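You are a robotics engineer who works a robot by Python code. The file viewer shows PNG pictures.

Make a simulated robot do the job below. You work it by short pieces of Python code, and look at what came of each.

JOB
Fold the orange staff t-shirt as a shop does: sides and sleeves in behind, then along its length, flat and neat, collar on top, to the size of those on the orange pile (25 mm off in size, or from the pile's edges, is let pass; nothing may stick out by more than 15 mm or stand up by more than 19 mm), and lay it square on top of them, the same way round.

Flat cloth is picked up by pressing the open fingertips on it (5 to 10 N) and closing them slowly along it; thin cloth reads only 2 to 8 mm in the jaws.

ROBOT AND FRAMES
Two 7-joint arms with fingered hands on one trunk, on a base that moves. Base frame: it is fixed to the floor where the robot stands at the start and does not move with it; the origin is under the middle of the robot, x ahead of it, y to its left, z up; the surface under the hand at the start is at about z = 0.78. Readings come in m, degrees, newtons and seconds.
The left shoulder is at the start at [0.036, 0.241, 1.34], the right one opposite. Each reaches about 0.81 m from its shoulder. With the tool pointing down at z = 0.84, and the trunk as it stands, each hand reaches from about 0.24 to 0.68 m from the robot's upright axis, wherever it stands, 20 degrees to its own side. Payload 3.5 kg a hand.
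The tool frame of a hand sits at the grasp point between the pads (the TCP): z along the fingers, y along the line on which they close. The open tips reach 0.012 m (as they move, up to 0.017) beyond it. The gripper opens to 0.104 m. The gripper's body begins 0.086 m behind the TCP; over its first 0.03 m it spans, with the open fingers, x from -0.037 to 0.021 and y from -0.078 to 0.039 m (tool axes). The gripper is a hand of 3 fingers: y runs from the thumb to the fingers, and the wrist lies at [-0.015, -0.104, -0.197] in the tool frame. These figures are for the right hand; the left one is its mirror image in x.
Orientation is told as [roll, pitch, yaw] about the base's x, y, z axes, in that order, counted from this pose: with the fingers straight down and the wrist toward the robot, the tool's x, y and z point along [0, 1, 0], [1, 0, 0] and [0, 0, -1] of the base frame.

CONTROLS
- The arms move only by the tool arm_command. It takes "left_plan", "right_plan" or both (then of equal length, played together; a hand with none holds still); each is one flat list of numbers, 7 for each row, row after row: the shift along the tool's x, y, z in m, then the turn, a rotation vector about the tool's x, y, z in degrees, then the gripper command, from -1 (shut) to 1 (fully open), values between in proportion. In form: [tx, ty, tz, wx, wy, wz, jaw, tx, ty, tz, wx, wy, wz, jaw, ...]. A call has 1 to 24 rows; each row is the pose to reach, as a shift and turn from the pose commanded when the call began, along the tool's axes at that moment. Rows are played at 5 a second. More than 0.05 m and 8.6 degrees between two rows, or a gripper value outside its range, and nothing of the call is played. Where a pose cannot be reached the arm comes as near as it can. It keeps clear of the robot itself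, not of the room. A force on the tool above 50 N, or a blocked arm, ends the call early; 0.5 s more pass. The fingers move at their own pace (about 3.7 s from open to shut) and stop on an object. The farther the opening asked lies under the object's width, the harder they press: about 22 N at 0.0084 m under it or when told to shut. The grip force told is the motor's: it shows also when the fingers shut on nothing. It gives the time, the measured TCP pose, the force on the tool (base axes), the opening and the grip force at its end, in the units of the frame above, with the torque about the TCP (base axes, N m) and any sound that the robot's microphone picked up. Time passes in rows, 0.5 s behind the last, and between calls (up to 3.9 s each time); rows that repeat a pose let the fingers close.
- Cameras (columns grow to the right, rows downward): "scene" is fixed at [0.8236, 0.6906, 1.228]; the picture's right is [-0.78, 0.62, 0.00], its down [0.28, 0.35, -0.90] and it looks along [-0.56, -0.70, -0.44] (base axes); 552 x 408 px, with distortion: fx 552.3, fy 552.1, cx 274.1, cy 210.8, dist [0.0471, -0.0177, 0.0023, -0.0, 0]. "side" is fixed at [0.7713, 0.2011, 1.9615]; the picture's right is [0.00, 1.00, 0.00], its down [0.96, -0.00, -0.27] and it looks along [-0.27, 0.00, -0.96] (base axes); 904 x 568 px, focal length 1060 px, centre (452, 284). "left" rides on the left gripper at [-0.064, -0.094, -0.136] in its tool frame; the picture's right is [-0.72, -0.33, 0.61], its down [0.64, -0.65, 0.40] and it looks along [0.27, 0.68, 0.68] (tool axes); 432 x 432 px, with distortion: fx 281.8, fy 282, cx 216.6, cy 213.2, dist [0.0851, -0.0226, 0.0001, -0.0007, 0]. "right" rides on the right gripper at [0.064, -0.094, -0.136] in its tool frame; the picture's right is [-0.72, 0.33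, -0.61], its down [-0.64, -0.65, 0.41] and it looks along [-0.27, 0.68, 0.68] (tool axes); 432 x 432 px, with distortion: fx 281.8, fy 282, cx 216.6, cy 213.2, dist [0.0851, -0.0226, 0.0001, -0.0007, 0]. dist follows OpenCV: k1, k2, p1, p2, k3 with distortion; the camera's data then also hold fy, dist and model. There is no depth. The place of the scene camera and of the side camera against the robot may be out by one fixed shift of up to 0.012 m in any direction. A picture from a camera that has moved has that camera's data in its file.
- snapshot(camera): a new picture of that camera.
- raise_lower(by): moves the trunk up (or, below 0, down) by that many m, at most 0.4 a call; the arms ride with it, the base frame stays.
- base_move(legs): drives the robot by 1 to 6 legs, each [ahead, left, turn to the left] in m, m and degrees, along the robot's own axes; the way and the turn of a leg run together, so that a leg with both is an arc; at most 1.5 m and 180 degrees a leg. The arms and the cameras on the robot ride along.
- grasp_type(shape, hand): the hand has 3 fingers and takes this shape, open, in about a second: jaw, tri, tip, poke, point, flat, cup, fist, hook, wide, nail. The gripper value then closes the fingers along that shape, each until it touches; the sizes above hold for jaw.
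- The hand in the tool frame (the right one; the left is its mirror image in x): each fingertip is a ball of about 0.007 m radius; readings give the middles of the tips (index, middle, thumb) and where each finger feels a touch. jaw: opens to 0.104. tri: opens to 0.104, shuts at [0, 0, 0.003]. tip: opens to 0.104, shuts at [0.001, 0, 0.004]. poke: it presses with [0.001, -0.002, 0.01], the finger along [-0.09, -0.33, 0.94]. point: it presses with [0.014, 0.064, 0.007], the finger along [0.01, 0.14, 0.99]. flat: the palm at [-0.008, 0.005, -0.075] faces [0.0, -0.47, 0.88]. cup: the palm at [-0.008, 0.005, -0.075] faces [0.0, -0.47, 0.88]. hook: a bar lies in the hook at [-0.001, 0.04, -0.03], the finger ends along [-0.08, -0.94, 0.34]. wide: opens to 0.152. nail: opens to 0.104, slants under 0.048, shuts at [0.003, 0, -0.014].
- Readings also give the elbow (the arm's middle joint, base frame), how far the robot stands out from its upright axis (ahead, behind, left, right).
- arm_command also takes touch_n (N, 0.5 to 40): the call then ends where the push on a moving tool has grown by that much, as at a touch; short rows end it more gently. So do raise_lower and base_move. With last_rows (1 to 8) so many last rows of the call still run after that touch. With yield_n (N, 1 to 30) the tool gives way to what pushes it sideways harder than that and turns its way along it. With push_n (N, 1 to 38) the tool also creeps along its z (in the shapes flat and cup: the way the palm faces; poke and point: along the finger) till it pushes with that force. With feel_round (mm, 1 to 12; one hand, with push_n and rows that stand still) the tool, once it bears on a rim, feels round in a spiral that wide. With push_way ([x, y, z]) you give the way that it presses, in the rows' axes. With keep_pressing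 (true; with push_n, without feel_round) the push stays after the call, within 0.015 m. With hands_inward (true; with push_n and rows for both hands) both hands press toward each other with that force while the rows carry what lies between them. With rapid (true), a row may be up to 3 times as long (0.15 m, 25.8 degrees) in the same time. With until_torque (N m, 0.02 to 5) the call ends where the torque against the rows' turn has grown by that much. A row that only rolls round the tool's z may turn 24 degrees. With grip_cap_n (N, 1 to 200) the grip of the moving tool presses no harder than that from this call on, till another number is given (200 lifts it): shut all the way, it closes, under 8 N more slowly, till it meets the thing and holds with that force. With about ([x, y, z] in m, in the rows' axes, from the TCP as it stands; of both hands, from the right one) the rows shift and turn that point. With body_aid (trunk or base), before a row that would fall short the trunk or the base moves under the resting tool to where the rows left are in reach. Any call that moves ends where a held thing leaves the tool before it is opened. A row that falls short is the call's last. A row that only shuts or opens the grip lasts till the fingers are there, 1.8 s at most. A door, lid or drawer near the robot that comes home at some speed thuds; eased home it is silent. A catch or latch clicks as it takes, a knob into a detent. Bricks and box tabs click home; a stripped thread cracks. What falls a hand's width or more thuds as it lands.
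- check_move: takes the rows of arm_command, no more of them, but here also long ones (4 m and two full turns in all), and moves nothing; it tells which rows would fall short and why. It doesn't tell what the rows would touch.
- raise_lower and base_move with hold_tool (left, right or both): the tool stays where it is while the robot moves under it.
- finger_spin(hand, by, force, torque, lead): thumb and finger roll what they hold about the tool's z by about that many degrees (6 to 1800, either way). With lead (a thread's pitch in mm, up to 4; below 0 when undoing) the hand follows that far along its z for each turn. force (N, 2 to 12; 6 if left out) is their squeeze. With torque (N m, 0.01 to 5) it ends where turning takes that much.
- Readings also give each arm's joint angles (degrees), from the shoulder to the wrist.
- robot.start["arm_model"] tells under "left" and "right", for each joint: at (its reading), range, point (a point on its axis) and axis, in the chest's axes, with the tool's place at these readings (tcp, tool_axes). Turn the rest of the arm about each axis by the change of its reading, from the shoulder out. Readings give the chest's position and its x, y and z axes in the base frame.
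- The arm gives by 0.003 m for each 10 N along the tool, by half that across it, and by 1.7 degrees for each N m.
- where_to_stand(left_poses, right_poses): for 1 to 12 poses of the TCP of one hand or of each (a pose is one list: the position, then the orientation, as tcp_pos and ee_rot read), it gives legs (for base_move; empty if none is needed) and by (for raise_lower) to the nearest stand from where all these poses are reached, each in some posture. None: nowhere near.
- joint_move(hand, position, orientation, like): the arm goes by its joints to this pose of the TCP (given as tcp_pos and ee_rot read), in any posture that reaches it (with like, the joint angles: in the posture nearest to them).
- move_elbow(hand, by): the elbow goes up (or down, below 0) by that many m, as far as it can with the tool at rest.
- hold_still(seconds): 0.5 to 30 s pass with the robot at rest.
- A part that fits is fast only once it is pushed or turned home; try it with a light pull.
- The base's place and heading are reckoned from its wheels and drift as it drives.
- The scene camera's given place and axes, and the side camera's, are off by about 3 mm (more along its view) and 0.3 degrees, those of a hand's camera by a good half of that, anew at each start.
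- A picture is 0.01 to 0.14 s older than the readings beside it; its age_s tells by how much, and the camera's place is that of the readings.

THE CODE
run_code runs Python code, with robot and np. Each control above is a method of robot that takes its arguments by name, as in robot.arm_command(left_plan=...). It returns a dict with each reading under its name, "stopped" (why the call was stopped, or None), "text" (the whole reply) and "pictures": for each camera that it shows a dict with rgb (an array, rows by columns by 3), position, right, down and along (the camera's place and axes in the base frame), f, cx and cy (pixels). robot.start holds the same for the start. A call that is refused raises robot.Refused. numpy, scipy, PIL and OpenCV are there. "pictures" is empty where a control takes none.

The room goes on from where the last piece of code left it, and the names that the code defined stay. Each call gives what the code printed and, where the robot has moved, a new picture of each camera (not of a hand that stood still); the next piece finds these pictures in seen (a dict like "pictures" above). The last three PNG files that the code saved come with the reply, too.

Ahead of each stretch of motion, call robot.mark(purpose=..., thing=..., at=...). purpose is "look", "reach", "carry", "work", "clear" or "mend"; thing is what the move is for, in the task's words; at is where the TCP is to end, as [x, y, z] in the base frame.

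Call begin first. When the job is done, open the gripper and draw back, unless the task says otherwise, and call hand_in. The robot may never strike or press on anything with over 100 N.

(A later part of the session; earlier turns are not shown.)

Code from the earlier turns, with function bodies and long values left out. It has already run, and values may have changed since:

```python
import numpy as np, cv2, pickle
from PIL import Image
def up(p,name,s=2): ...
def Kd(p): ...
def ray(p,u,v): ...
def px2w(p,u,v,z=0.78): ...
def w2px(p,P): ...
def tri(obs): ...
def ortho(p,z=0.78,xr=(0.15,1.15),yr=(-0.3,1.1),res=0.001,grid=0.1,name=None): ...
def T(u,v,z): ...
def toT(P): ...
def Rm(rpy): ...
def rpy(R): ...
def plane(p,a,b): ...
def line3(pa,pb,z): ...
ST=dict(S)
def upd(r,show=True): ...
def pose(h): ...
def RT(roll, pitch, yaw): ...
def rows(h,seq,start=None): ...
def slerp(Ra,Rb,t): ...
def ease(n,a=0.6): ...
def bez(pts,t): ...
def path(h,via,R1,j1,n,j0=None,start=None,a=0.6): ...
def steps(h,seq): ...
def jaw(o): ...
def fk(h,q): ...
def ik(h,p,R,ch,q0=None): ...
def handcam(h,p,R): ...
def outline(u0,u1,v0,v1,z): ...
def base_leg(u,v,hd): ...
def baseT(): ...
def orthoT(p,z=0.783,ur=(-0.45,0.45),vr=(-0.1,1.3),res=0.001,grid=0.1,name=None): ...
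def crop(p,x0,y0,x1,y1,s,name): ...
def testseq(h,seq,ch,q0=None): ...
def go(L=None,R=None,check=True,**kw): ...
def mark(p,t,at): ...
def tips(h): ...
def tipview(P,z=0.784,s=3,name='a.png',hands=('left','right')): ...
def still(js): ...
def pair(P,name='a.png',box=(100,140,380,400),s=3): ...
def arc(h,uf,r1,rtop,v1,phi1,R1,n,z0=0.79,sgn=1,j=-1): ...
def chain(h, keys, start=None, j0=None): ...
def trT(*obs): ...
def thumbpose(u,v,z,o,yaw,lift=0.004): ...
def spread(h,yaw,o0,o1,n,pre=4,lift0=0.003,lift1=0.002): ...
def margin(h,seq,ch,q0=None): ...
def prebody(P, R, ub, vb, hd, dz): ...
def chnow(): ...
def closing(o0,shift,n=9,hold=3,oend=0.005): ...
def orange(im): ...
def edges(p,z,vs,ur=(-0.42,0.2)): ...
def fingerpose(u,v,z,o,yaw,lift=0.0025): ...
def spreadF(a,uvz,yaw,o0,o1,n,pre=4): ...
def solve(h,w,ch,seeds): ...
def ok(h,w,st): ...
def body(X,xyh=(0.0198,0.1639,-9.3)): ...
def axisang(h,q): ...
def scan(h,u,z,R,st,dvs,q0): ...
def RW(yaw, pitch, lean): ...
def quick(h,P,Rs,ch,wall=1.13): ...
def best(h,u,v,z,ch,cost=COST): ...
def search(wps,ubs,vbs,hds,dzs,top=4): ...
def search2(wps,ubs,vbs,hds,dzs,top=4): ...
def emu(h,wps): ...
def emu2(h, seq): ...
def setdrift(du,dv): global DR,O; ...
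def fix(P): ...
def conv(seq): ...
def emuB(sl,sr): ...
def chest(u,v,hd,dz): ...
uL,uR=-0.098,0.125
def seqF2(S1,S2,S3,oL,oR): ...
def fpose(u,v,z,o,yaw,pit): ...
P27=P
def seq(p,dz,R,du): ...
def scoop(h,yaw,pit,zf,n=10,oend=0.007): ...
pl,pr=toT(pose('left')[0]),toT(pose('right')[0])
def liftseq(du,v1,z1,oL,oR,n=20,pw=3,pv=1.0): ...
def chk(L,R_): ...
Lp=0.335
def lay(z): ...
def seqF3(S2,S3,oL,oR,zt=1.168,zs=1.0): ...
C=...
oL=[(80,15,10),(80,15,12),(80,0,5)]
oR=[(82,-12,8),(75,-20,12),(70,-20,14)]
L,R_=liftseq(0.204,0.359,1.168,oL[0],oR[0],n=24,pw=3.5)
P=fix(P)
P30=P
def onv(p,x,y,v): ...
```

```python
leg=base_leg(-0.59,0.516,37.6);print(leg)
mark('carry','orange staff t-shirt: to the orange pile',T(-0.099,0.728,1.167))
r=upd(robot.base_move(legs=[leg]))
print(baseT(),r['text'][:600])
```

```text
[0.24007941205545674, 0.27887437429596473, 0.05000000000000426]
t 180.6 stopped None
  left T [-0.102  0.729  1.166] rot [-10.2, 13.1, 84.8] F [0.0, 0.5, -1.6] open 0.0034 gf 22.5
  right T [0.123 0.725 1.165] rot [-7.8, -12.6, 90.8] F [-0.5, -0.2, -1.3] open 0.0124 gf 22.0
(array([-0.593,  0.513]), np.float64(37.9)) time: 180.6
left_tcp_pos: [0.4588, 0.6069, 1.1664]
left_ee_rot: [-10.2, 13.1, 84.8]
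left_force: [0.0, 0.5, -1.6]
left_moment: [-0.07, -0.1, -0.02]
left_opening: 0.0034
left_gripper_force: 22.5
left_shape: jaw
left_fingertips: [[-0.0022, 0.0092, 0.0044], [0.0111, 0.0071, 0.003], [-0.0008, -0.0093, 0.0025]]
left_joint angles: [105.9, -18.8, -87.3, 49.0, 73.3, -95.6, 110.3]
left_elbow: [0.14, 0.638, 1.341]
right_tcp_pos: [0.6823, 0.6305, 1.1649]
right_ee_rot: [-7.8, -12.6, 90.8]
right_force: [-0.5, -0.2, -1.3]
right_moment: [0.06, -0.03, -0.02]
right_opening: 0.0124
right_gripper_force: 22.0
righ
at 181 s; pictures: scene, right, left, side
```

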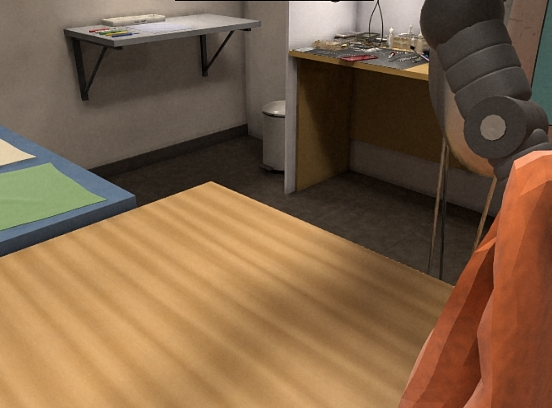

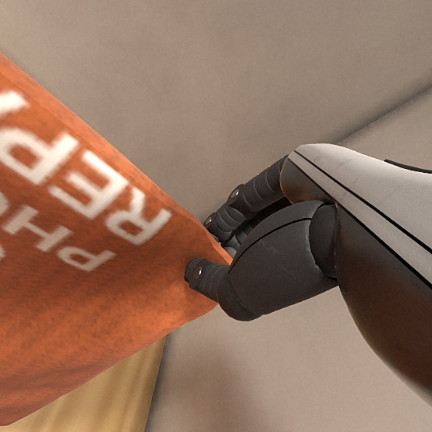

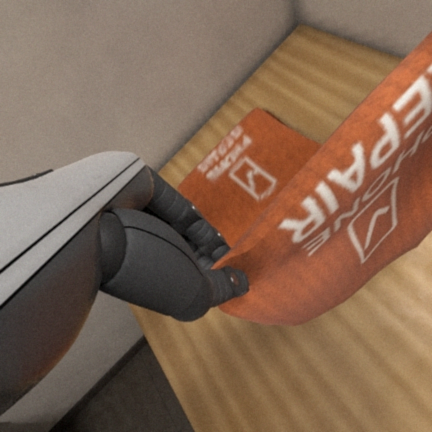

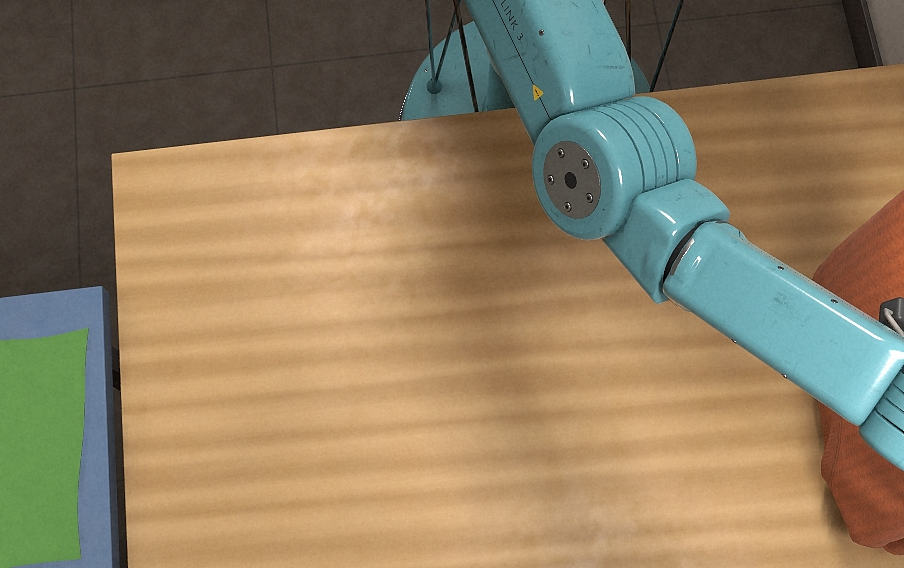

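```python
P={}
for c in ['scene','side','left','right']:
    P.update(robot.snapshot(camera=c)['pictures'])
P=fix(P);P31=P
a=orthoT(P30['left'],z=0.812,ur=(-0.42,0.42),vr=(0.65,1.25),res=0.001,grid=0.05)
b=orthoT(P['left'],z=0.812,ur=(-0.42,0.42),vr=(0.65,1.25),res=0.001,grid=0.05)
Image.fromarray(np.hstack([a,b])).save('a.png')
crop(P['side'],760,170,904,568,3,'b.png')
Image.fromarray(np.hstack([P['left']['rgb'],P['right']['rgb']])).resize((1728,864),Image.LANCZOS).save('c.png')
for h in ('left','right'): print(h,toT(P[h]['position']))
print(toT(P['side']['position']))
```

```text
left [-0.076  0.663  1.329]
right [0.028 0.615 1.267]
[0.156 0.283 1.962]
at 183 s; pictures: a.png, b.png, c.png
```

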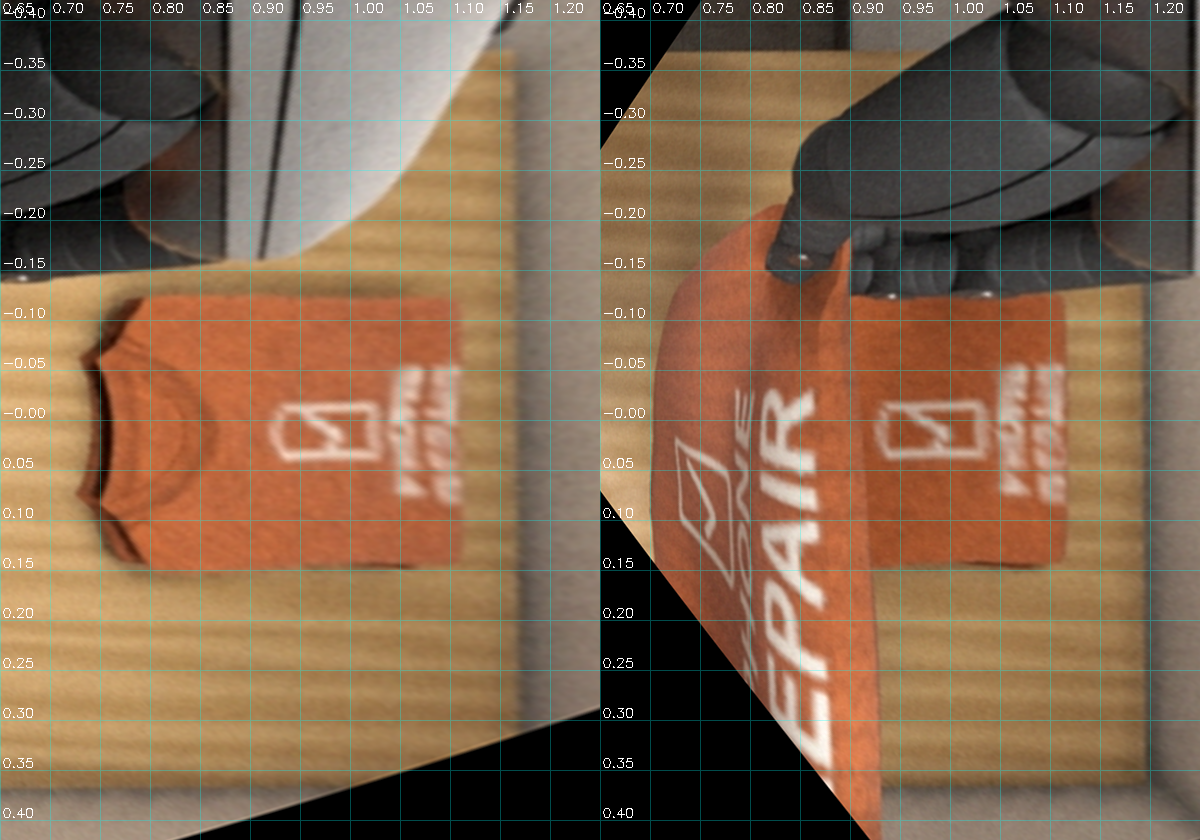

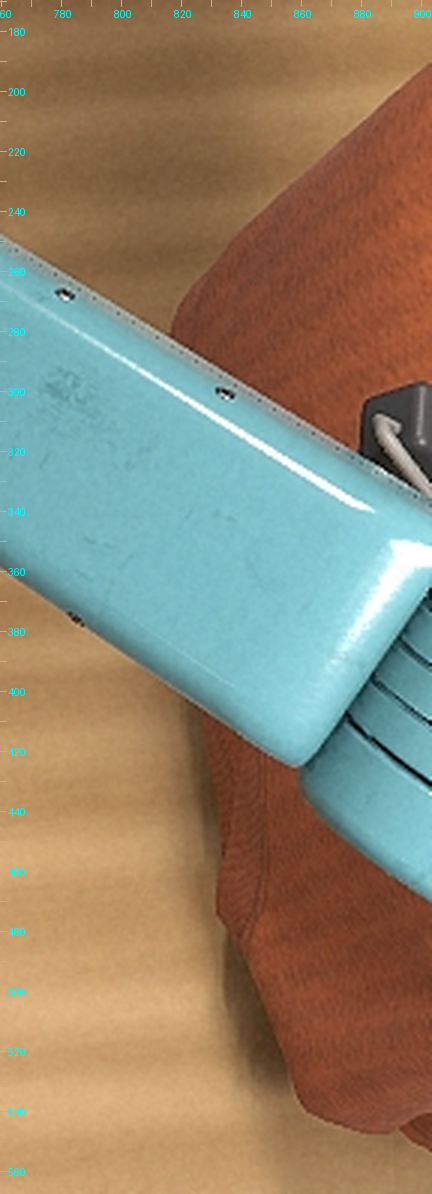

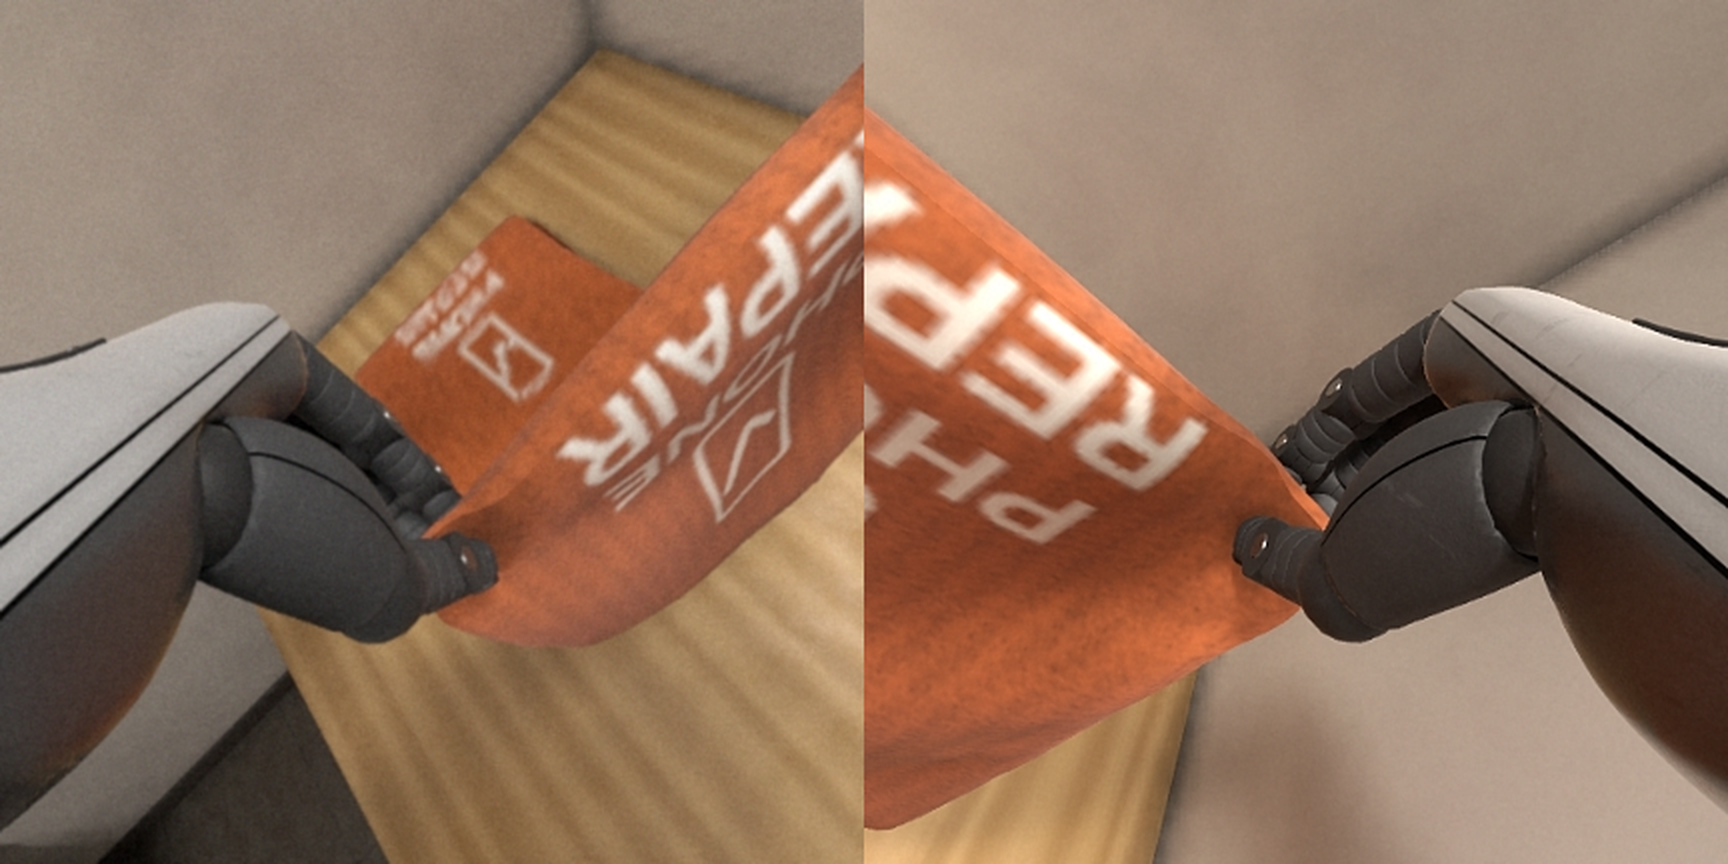

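```python
print('far shoulder',trT((P['side'],861,540),(P['right'],11,414)))
for v in (0.69,0.70,0.71,0.72,0.73): print(v,onv(P['side'],832,474,v),onv(P['side'],861,540,v),onv(P['side'],816,283,v))
for px in ((1,413),(11,414),(60,390),(120,358)):
    print(px,[onv(P['right'],*px,v) for v in (0.69,0.70,0.71)])
uL,uR=-0.103,0.120
from scipy.interpolate import PchipInterpolator
KP=np.array([(0.727,1.166),(0.733,1.135),(0.76,1.116),(0.81,1.098),(0.862,1.058),(0.915,1.0)])
def curve(K,n,e=None):
    s=np.r_[0,np.cumsum(np.linalg.norm(np.diff(K,axis=0),axis=1))];s/=s[-1]
    f=PchipInterpolator(s,K);tt=ease(n,0.6) if e is None else e
    return [(f(t),t) for t in tt]
def seqF4(S2,S3,oL,oR):
    sl=[];sr=[]
    def add(st,v,z,a,b): sl.append((st,T(uL,v,z),RW(*a)));sr.append((st,T(uR,v,z),RW(*b)))
    mix=lambda a,b,t:np.array(a)*(1-t)+np.array(b)*t
    add(S2[:3]+(-0.115,),0.727,1.166,oL[0],oR[0]);add(S2,0.727,1.166,oL[0],oR[0])
    for q,t in curve(KP,8,np.arange(1,9)/8): add(S2,q[0],q[1],mix(oL[0],oL[1],t),mix(oR[0],oR[1],t))
    for t in (0.33,0.66,1): add(tuple(mix(S2,S3,t)),*KP[-1],oL[1],oR[1])
    for t in (0.25,0.5,0.75,1):
        z=1.0-0.17*t;add(S3,lay(z),z,mix(oL[1],oL[2],t),mix(oR[1],oR[2],t))
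    return sl,sr
b,hd=baseT()
print(emuB(*seqF4((b[0],b[1],hd,-0.17),(-0.59,0.755,hd,-0.17),oL,oR)))
```

```text
far shoulder (array([0.164, 0.702, 0.848]), array([0.001, 0.001]))
0.69 [0.096 0.69  0.842] [0.165 0.69  0.882] [-0.093  0.69   0.914]
0.7 [0.094 0.7   0.815] [0.165 0.7   0.855] [-0.099  0.7    0.888]
0.71 [0.092 0.71  0.787] [0.165 0.71  0.829] [-0.105  0.71   0.862]
0.72 [0.091 0.72  0.76 ] [0.165 0.72  0.802] [-0.111  0.72   0.836]
0.73 [0.09  0.73  0.732] [0.165 0.73  0.776] [-0.117  0.73   0.811]
(1, 413) [array([0.14 , 0.69 , 0.896]), array([0.154, 0.7  , 0.847]), array([0.169, 0.71 , 0.798])]
(11, 414) [array([0.146, 0.69 , 0.903]), array([0.162, 0.7  , 0.854]), array([0.177, 0.71 , 0.806])]
(60, 390) [array([0.137, 0.69 , 1.005]), array([0.151, 0.7  , 0.97 ]), array([0.166, 0.71 , 0.935])]
(120, 358) [array([0.127, 0.69 , 1.093]), array([0.14, 0.7 , 1.07]), array([0.153, 0.71 , 1.047])]
right hand would fall short: row 10 (row 10: the arm is stretched; short by 0.011 m and 1.0 degrees; another posture of the arm reaches the last pose; with body_aid the robot looks for a place from wh
at 183 s; pictures: scene, side
```

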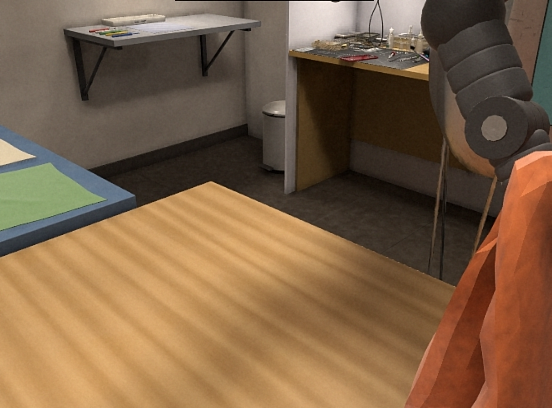

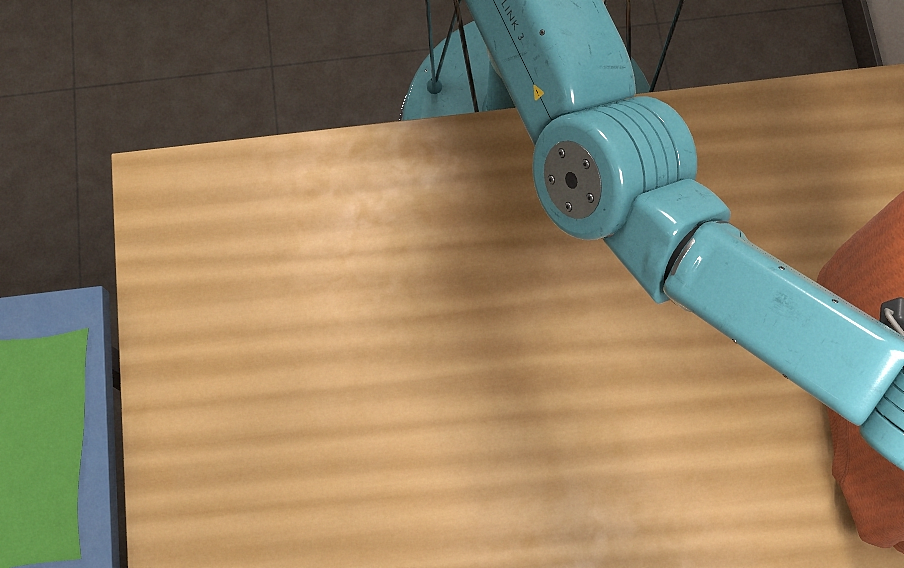

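```python
Lp=0.347
def lay(z): return 0.754+(Lp-(z-0.816))+0.012*np.clip((0.816+Lp-z)/0.1,0,1)-0.008*np.clip((0.9-z)/0.07,0,1)
print([(z,round(float(lay(z)),3)) for z in (1.12,1.1,1.06,1.03,1.0,0.95,0.9,0.86,0.835)])
uL,uR=-0.105,0.119
def seqF4(S2,S3,oL,oR,KP):
    sl=[];sr=[]
    def add(st,v,z,a,b): sl.append((st,T(uL,v+0.002,z+0.003),RW(*a)));sr.append((st,T(uR,v-0.002,z-0.002),RW(*b)))
    mix=lambda a,b,t:np.array(a)*(1-t)+np.array(b)*t
    add(S2[:3]+(-0.115,),0.727,1.166,oL[0],oR[0]);add(S2,0.727,1.166,oL[0],oR[0])
    for q,t in curve(KP,8,np.arange(1,9)/8): add(S2,q[0],q[1],mix(oL[0],oL[1],t),mix(oR[0],oR[1],t))
    for t in (0.33,0.66,1): add(tuple(mix(S2,S3,t)),*KP[-1],oL[1],oR[1])
    for t in (0.2,0.4,0.6,0.8,1):
        z=KP[-1][1]-(KP[-1][1]-0.835)*t;add(S3,lay(z),z,mix(oL[1],oL[2],t),mix(oR[1],oR[2],t))
    return sl,sr
for end,v3,a,c in (((0.90,1.025),0.745,[oL[0],(80,15,14),(80,0,5)],[oR[0],(72,-20,14),(68,-20,16)]),
                   ((0.905,1.02),0.755,[oL[0],(80,18,16),(80,0,5)],[oR[0],(72,-20,14),(70,-20,14)]),
                   ((0.90,1.025),0.735,[oL[0],(80,15,12),(80,-5,5)],[oR[0],(75,-20,14),(68,-22,16)]),
                   ((0.90,1.025),0.755,[oL[0],(80,20,18),(80,0,5)],[oR[0],(75,-20,14),(70,-20,14)])):
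    KP=np.array([(0.727,1.166),(0.730,1.135),(0.748,1.113),(0.80,1.102),(0.855,1.066),end])
    print(end,v3,emuB(*seqF4((b[0],b[1],hd,-0.17),(-0.59,v3,hd,-0.17),a,c,KP)))
```

```text
[(1.12, 0.802), (1.1, 0.825), (1.06, 0.869), (1.03, 0.899), (1.0, 0.929), (0.95, 0.979), (0.9, 1.029), (0.86, 1.064), (0.835, 1.087)]
(0.9, 1.025) 0.745 every row is in reach
(0.905, 1.02) 0.755 every row is in reach
(0.9, 1.025) 0.735 every row is in reach
(0.9, 1.025) 0.755 every row is in reach
at 183 s; pictures: scene, side
```

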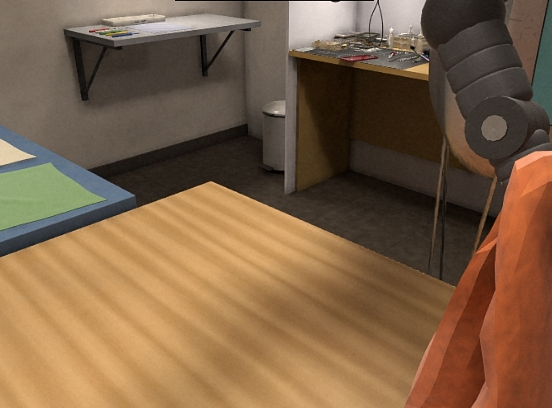

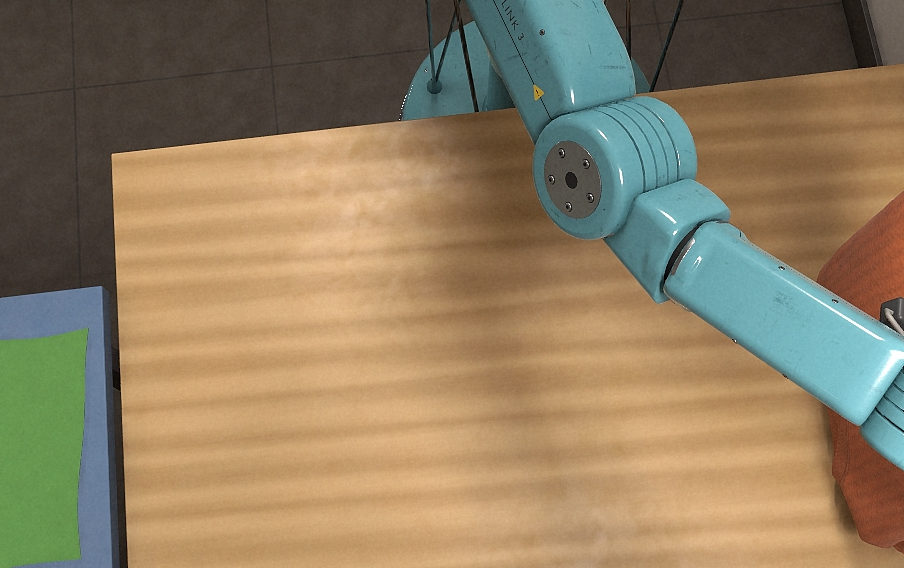

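```python
mark('carry','orange staff t-shirt: lay it on the orange pile',T(uL,0.902,1.028))
r=upd(robot.raise_lower(by=-0.11,hold_tool='both'))
print(ST['trunk travel left (down, up)'],ST['chest position'],ST['left_joint angles'],ST['right_joint angles'])
assert r['stopped'] is None
oL=[oL[0],(80,15,12),(80,-5,5)];oR=[oR[0],(75,-20,14),(68,-22,16)]
KP=np.array([(0.727,1.166),(0.730,1.135),(0.748,1.113),(0.80,1.102),(0.855,1.066),(0.90,1.025)])
L=[];R_=[];p0l,R0l=pose('left');p0r,R0r=pose('right')
dl=toT(p0l)-np.array([uL,0.729,1.169]);dr=toT(p0r)-np.array([uR,0.725,1.164]);print(dl,dr)
for q,t in curve(KP,18):
    w=max(0,1-t/0.2)
    L.append((T(*(np.array([uL,q[0]+0.002,q[1]+0.003])+w*dl)),slerp(R0l,RW(*oL[1]),t),-1))
    R_.append((T(*(np.array([uR,q[0]-0.002,q[1]-0.002])+w*dr)),slerp(R0r,RW(*oR[1]),t),-1))
print(steps('left',L),steps('right',R_))
r=go(L,R_)
```

```text
t 185.4 stopped None
  left T [-0.102  0.728  1.167] rot [-10.3, 13.0, 84.8] F [-0.1, 1.3, -1.4] open 0.0034 gf 21.9
  right T [0.122 0.725 1.167] rot [-7.9, -12.7, 90.7] F [-0.4, 0.1, -0.5] open 0.0124 gf 22.0
[-0.269, 0.485] [0.0359, 0.3719, 1.1761] [122.8, -21.4, -79.2, 42.6, 77.8, -105.1, 105.2] [94.3, 24.2, -23.5, 49.2, 61.4, -86.2, -37.9]
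[ 0.003 -0.001 -0.002] [0.003 0.    0.003]
(np.float64(0.018), np.float64(0.1)) (np.float64(0.018), np.float64(1.0))
t 189.8 stopped None
  left T [-0.105  0.903  1.027] rot [-12.1, 12.6, 84.2] F [0.3, 0.4, -1.3] open 0.0034 gf 21.9
  right T [0.119 0.898 1.021] rot [-14.7, -22.8, 87.4] F [-0.6, -0.7, -0.7] open 0.0096 gf 22.5
at 190 s; pictures: scene, right, left, side
```

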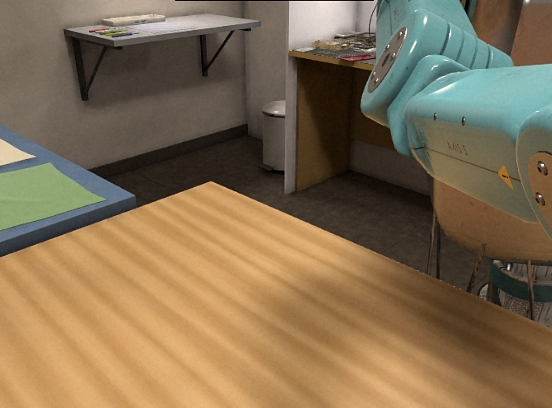

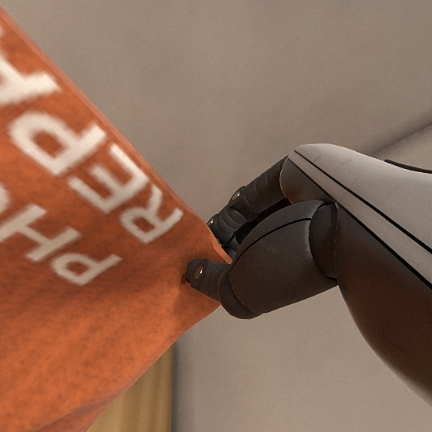

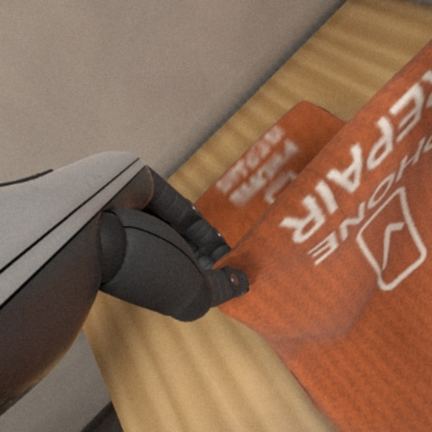

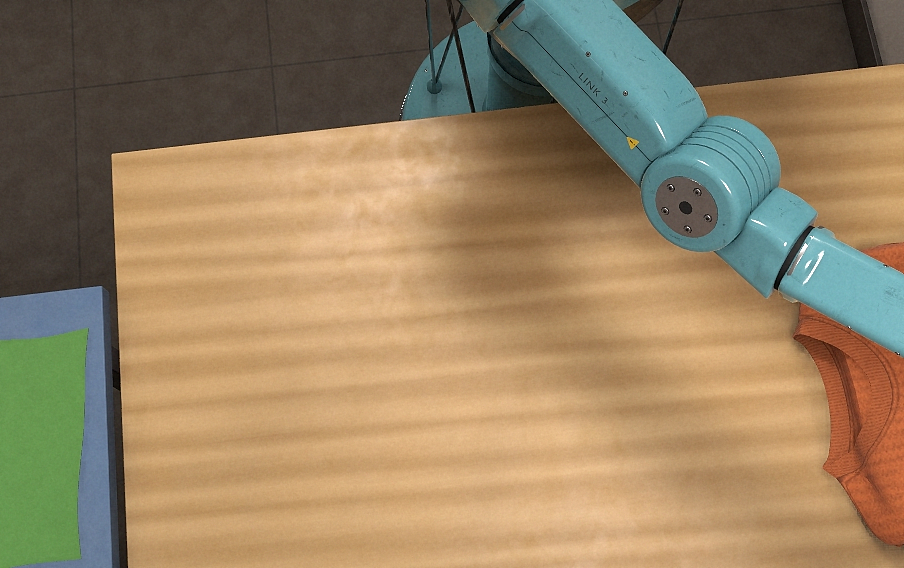

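```python
P=fix(seen);P32=P
a=orthoT(P27['side'],z=0.803,ur=(-0.2,0.22),vr=(0.65,0.87),res=0.0004,grid=0.05)
b_=orthoT(P['side'],z=0.795,ur=(-0.2,0.22),vr=(0.65,0.87),res=0.0004,grid=0.05)
Image.fromarray(np.hstack([a,b_])).save('a.png')
Image.fromarray(np.hstack([P['left']['rgb'],P['right']['rgb']])).resize((1728,864),Image.LANCZOS).save('c.png')
for z in (0.783,0.795,0.81,0.82): print(z,toT(px2w(P['side'],794,337,z)).round(3),toT(px2w(P['side'],823,467,z)).round(3))
```

```text
0.783 [-0.064  0.702  0.783] [0.084 0.703 0.783]
0.795 [-0.062  0.698  0.795] [0.084 0.699 0.795]
0.81 [-0.059  0.693  0.81 ] [0.085 0.694 0.81 ]
0.82 [-0.057  0.689  0.82 ] [0.086 0.69  0.82 ]
at 190 s; pictures: a.png, c.png
```

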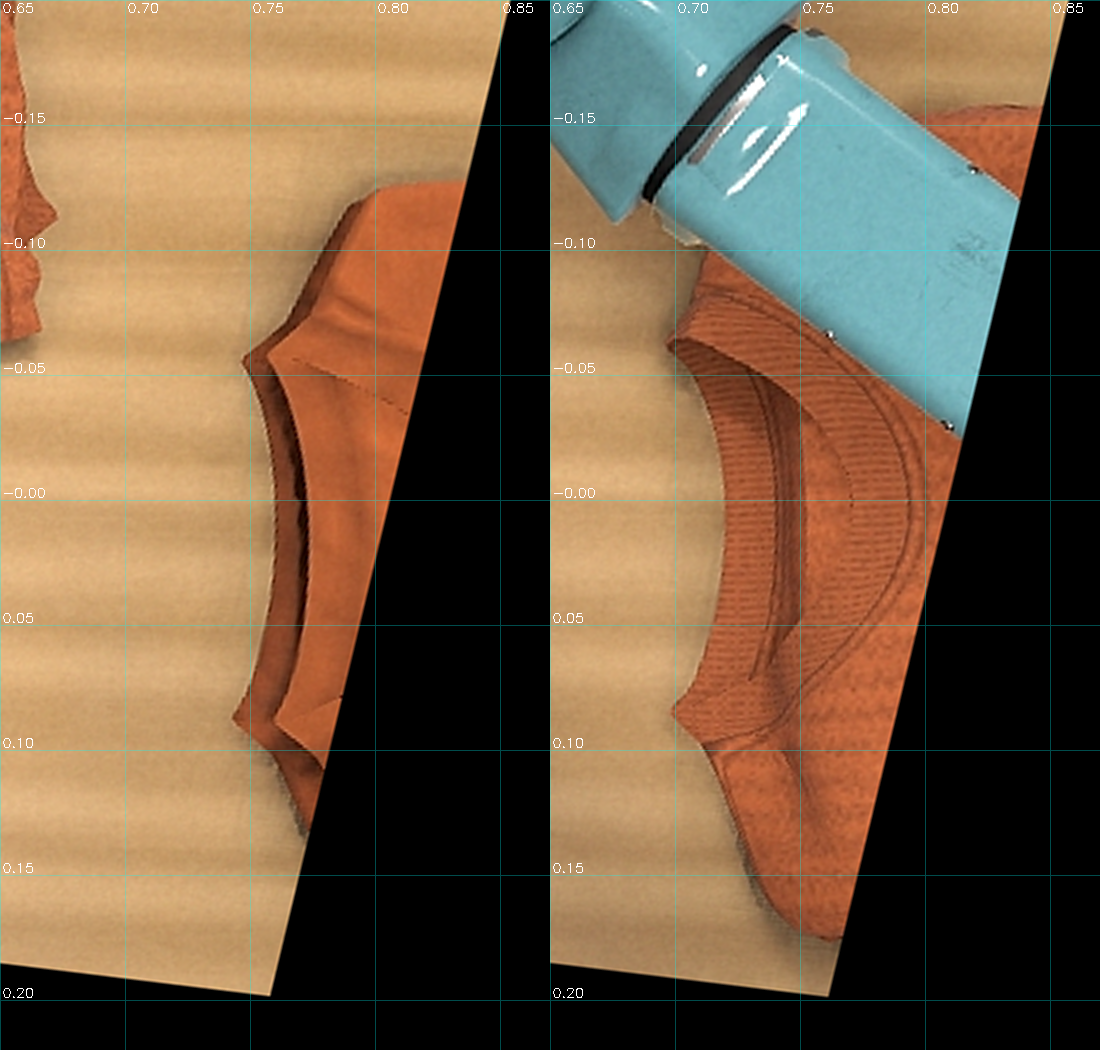

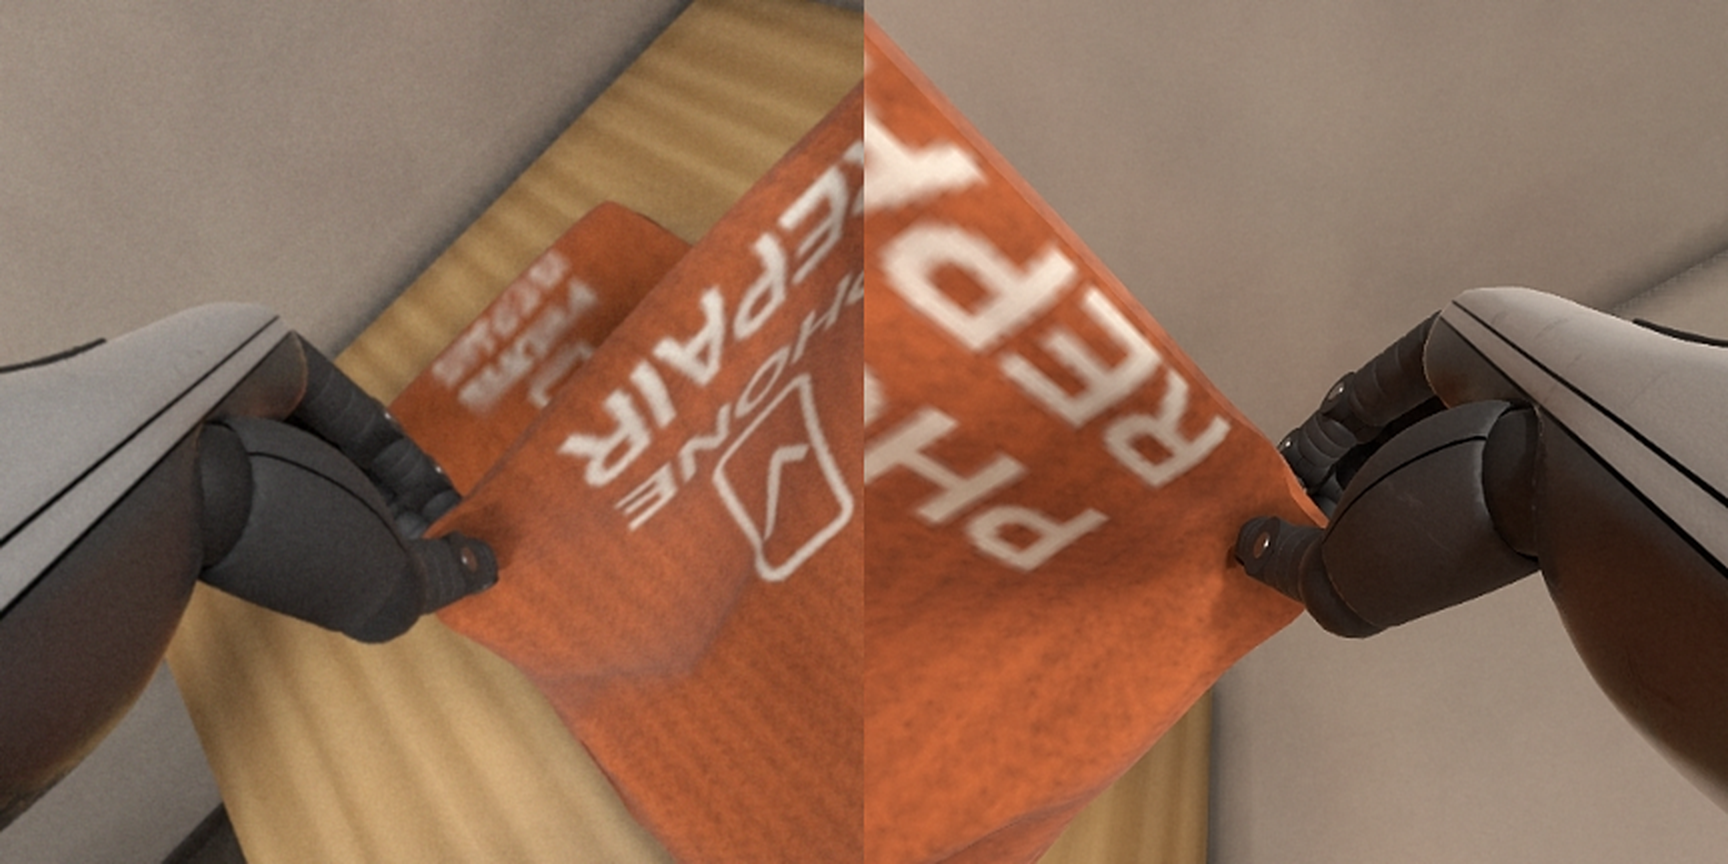

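```python
def onz(p,x,y,z): return toT(px2w(p,x,y,z)).round(3)
crop(P['side'],780,220,904,568,4,'a.png')
crop(P['left'],180,260,432,432,5,'b.png')
crop(P['right'],0,260,260,432,5,'c.png')
for px in ((880,246),(903,243),(897,545),(880,540),(865,525)):
    print('side',px,[onz(P['side'],*px,z) for z in (0.80,0.83,0.86,0.89,0.92)])
for px in ((222,310),(262,333),(290,370),(318,408),(336,431)):
    print('left',px,[onz(P['left'],*px,z) for z in (0.83,0.86,0.89,0.92,0.95,0.98)])
for px in ((218,305),(185,332),(150,368),(115,402),(88,431)):
    print('right',px,[onz(P['right'],*px,z) for z in (0.83,0.86,0.89,0.92,0.95,0.98)])
for h in ('left','right'): print(h,toT(P[h]['position']))
```

```text
side (880, 246) [array([-0.154,  0.817,  0.8  ]), array([-0.146,  0.803,  0.83 ]), array([-0.138,  0.789,  0.86 ]), array([-0.13 ,  0.775,  0.89 ]), array([-0.122,  0.762,  0.92 ])]
side (903, 243) [array([-0.155,  0.844,  0.8  ]), array([-0.147,  0.829,  0.83 ]), array([-0.139,  0.815,  0.86 ]), array([-0.131,  0.8  ,  0.89 ]), array([-0.123,  0.786,  0.92 ])]
side (897, 545) [array([0.175, 0.758, 0.8  ]), array([0.174, 0.745, 0.83 ]), array([0.174, 0.733, 0.86 ]), array([0.173, 0.721, 0.89 ]), array([0.173, 0.709, 0.92 ])]
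side (880, 540) [array([0.168, 0.741, 0.8  ]), array([0.167, 0.729, 0.83 ]), array([0.167, 0.717, 0.86 ]), array([0.167, 0.705, 0.89 ]), array([0.166, 0.694, 0.92 ])]
side (865, 525) [array([0.15 , 0.729, 0.8  ]), array([0.151, 0.717, 0.83 ]), array([0.151, 0.706, 0.86 ]), array([0.151, 0.694, 0.89 ]), array([0.151, 0.683, 0.92 ])]
left (222, 310) [array([-0.167,  0.948,  0.83 ]), array([-0.16 ,  0.939,  0.86 ]), array([-0.153,  0.93 ,  0.89 ]), array([-0.146,  0.92 ,  0.92 ]), array([-0.14 ,  0.911,  0.95 ]), array([-0.133,  0.902,  0.98 ])]
left (262, 333) [array([-0.145,  0.896,  0.83 ]), array([-0.14 ,  0.891,  0.86 ]), array([-0.135,  0.886,  0.89 ]), array([-0.13 ,  0.881,  0.92 ]), array([-0.125,  0.876,  0.95 ]), array([-0.12 ,  0.871,  0.98 ])]
left (290, 370) [array([-0.146,  0.85 ,  0.83 ]), array([-0.141,  0.849,  0.86 ]), array([-0.136,  0.848,  0.89 ]), array([-0.131,  0.847,  0.92 ]), array([-0.126,  0.846,  0.95 ]), array([-0.12 ,  0.845,  0.98 ])]
left (318, 408) [array([-0.148,  0.811,  0.83 ]), array([-0.142,  0.813,  0.86 ]), array([-0.137,  0.816,  0.89 ]), array([-0.132,  0.818,  0.92 ]), array([-0.127,  0.82 ,  0.95 ]), array([-0.121,  0.822,  0.98 ])]
left (336, 431) [array([-0.148,  0.79 ,  0.83 ]), array([-0.142,  0.794,  0.86 ]), array([-0.137,  0.798,  0.89 ]), array([-0.132,  0.802,  0.92 ]), array([-0.127,  0.806,  0.95 ]), array([-0.121,  0.81 ,  0.98 ])]
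right (218, 305) [array([0.477, 1.135, 0.83 ]), array([0.422, 1.095, 0.86 ]), array([0.367, 1.054, 0.89 ]), array([0.313, 1.014, 0.92 ]), array([0.258, 0.973, 0.95 ]), array([0.203, 0.933, 0.98 ])]
right (185, 332) [array([0.357, 1.026, 0.83 ]), array([0.316, 0.998, 0.86 ]), array([0.275, 0.97 , 0.89 ]), array([0.234, 0.942, 0.92 ]), array([0.193, 0.914, 0.95 ]), array([0.152, 0.887, 0.98 ])]
right (150, 368) [array([0.284, 0.95 , 0.83 ]), array([0.252, 0.931, 0.86 ]), array([0.219, 0.912, 0.89 ]), array([0.186, 0.893, 0.92 ]), array([0.154, 0.873, 0.95 ]), array([0.121, 0.854, 0.98 ])]
right (115, 402) [array([0.238, 0.904, 0.83 ]), array([0.21, 0.89, 0.86]), array([0.183, 0.876, 0.89 ]), array([0.156, 0.863, 0.92 ]), array([0.129, 0.849, 0.95 ]), array([0.102, 0.835, 0.98 ])]
right (88, 431) [array([0.213, 0.877, 0.83 ]), array([0.188, 0.866, 0.86 ]), array([0.164, 0.855, 0.89 ]), array([0.14 , 0.845, 0.92 ]), array([0.115, 0.834, 0.95 ]), array([0.091, 0.823, 0.98 ])]
left [-0.084  0.837  1.19 ]
right [0.001 0.784 1.091]
at 190 s; pictures: a.png, b.png, c.png
```

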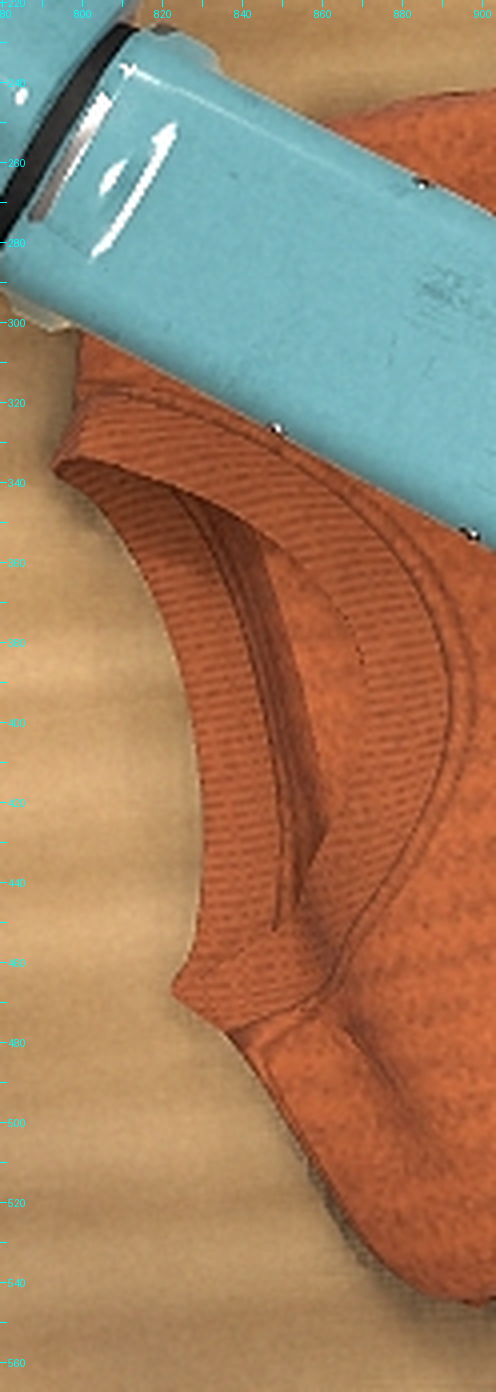

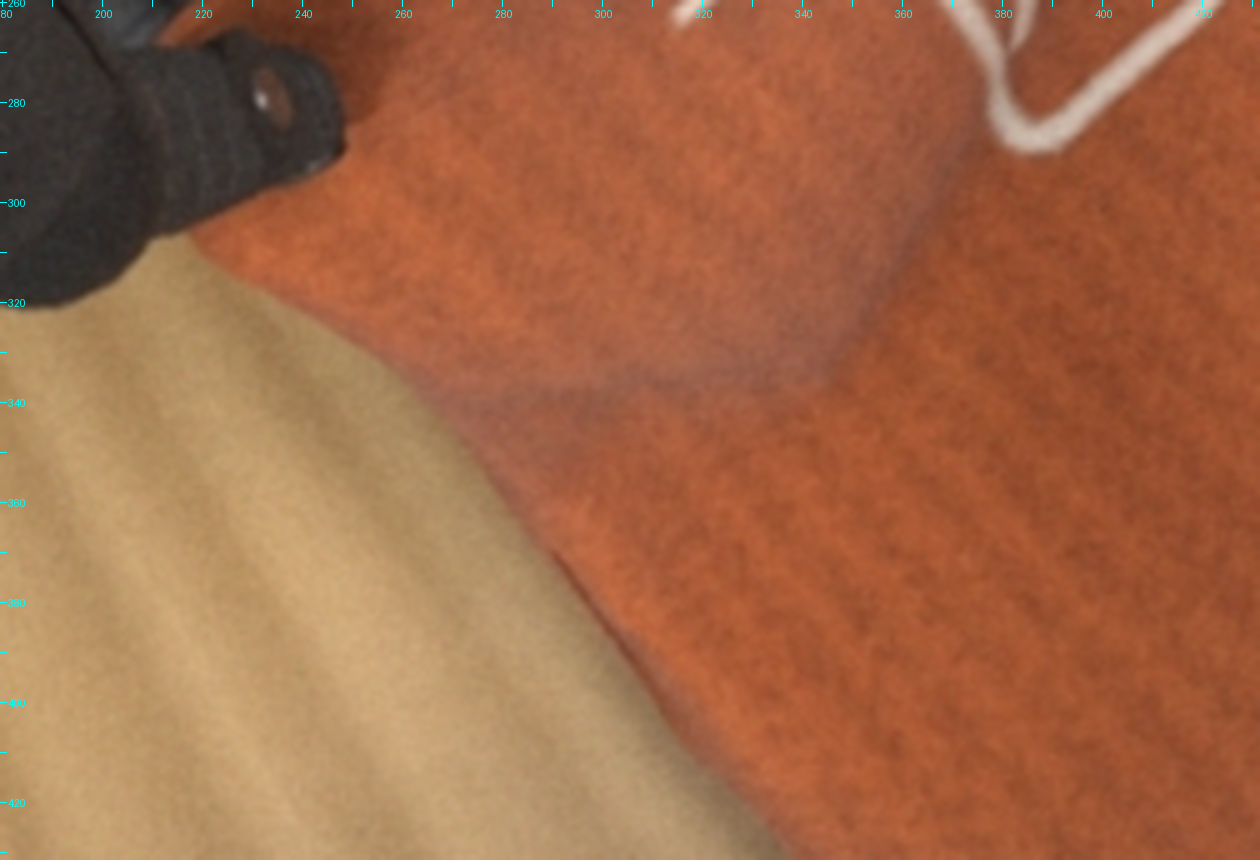

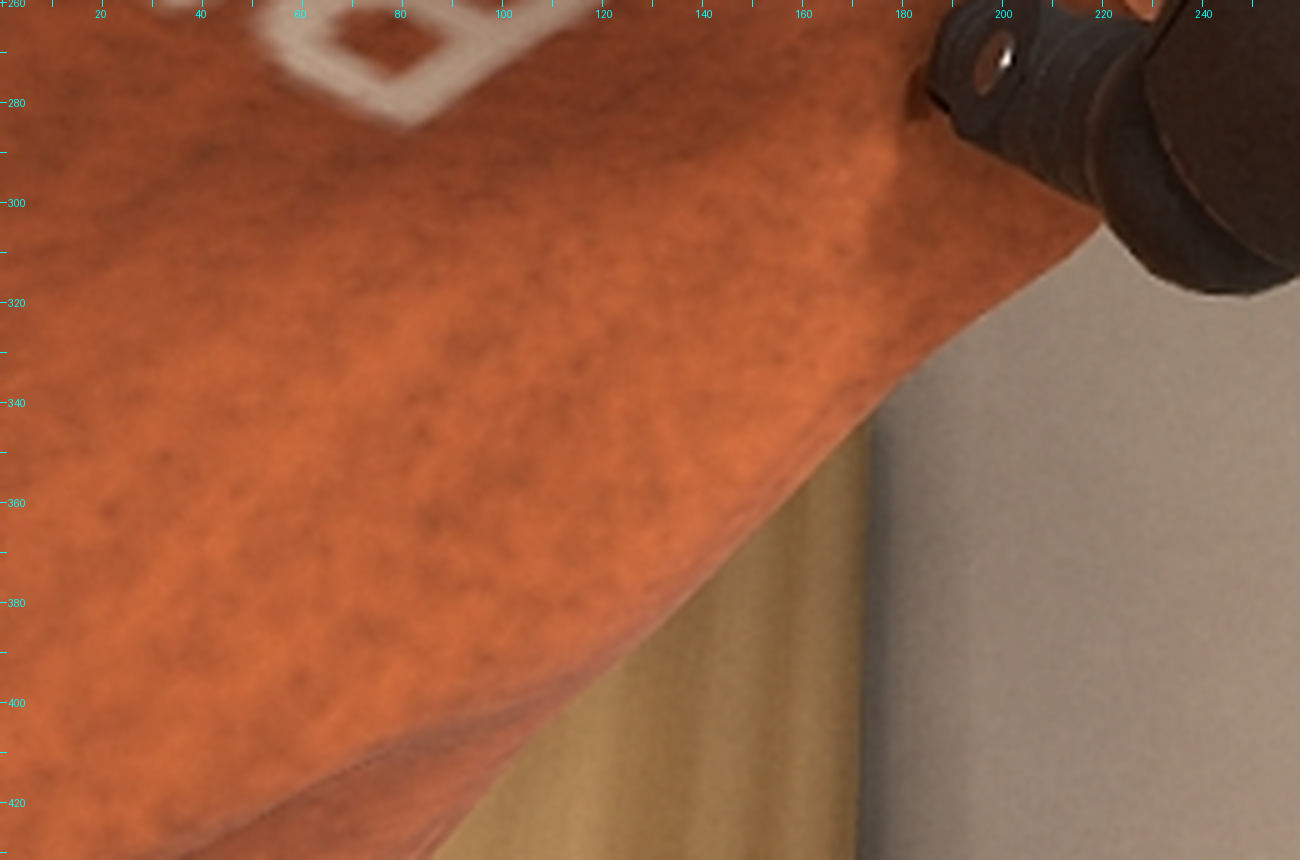

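```python
names=[n for n in globals() if n[0]=='P' and n[1:].isdigit()]
names.sort(key=lambda s:int(s[1:]))
print([(n,list(globals()[n].keys())) for n in names])
ims=[]
for n in names[:27]:
    Q=globals()[n]
    if 'side' in Q:
        im=cv2.resize(Q['side']['rgb'],(452,284),interpolation=cv2.INTER_AREA).copy();cv2.putText(im,n,(5,20),0,0.7,(255,255,255),2);ims.append(im)
while len(ims)%4: ims.append(np.zeros_like(ims[0]))
G=np.vstack([np.hstack(ims[i:i+4]) for i in range(0,len(ims),4)])
Image.fromarray(G).save('a.png')
```

```text
[('P0', ['scene', 'right', 'left', 'side']), ('P1', ['scene', 'right', 'left', 'side']), ('P2', ['scene', 'right', 'left', 'side']), ('P3', ['scene', 'right', 'left', 'side']), ('P4', ['scene', 'right', 'left', 'side']), ('P5', ['scene', 'right', 'left', 'side']), ('P6', ['scene', 'right', 'left', 'side']), ('P7', ['side', 'scene', 'left', 'right']), ('P8', ['scene', 'right', 'left', 'side']), ('P9', ['scene', 'right', 'left', 'side']), ('P10', ['scene', 'right', 'left', 'side']), ('P11', ['scene', 'right', 'left', 'side']), ('P12', ['scene', 'right', 'left', 'side']), ('P13', ['scene', 'right', 'left', 'side']), ('P14', ['scene', 'right', 'left', 'side']), ('P15', ['scene', 'right', 'left', 'side']), ('P16', ['scene', 'right', 'left', 'side']), ('P17', ['scene', 'right', 'left', 'side']), ('P18', ['scene', 'right', 'left', 'side']), ('P19', ['scene', 'right', 'left', 'side']), ('P20', ['scene', 'right', 'left', 'side']), ('P21', ['scene', 'right', 'left', 'side']), ('P22', ['scene', 'right', 'left', 'side']), ('P23', ['scene', 'right', 'left', 'side']), ('P24', ['scene', 'right', 'left', 'side']), ('P25', ['scene', 'right', 'left', 'side']), ('P26', ['scene', 'right', 'left', 'side']), ('P27', ['scene', 'side', 'left', 'right']), ('P28', ['scene',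 'right', 'left', 'side']), ('P29', ['scene', 'right', 'left', 'side']), ('P30', ['scene', 'side', 'left', 'right']), ('P31', ['scene', 'side', 'left', 'right']), ('P32', ['scene', 'right', 'left', 'side'])]
at 190 s; pictures: a.png
```

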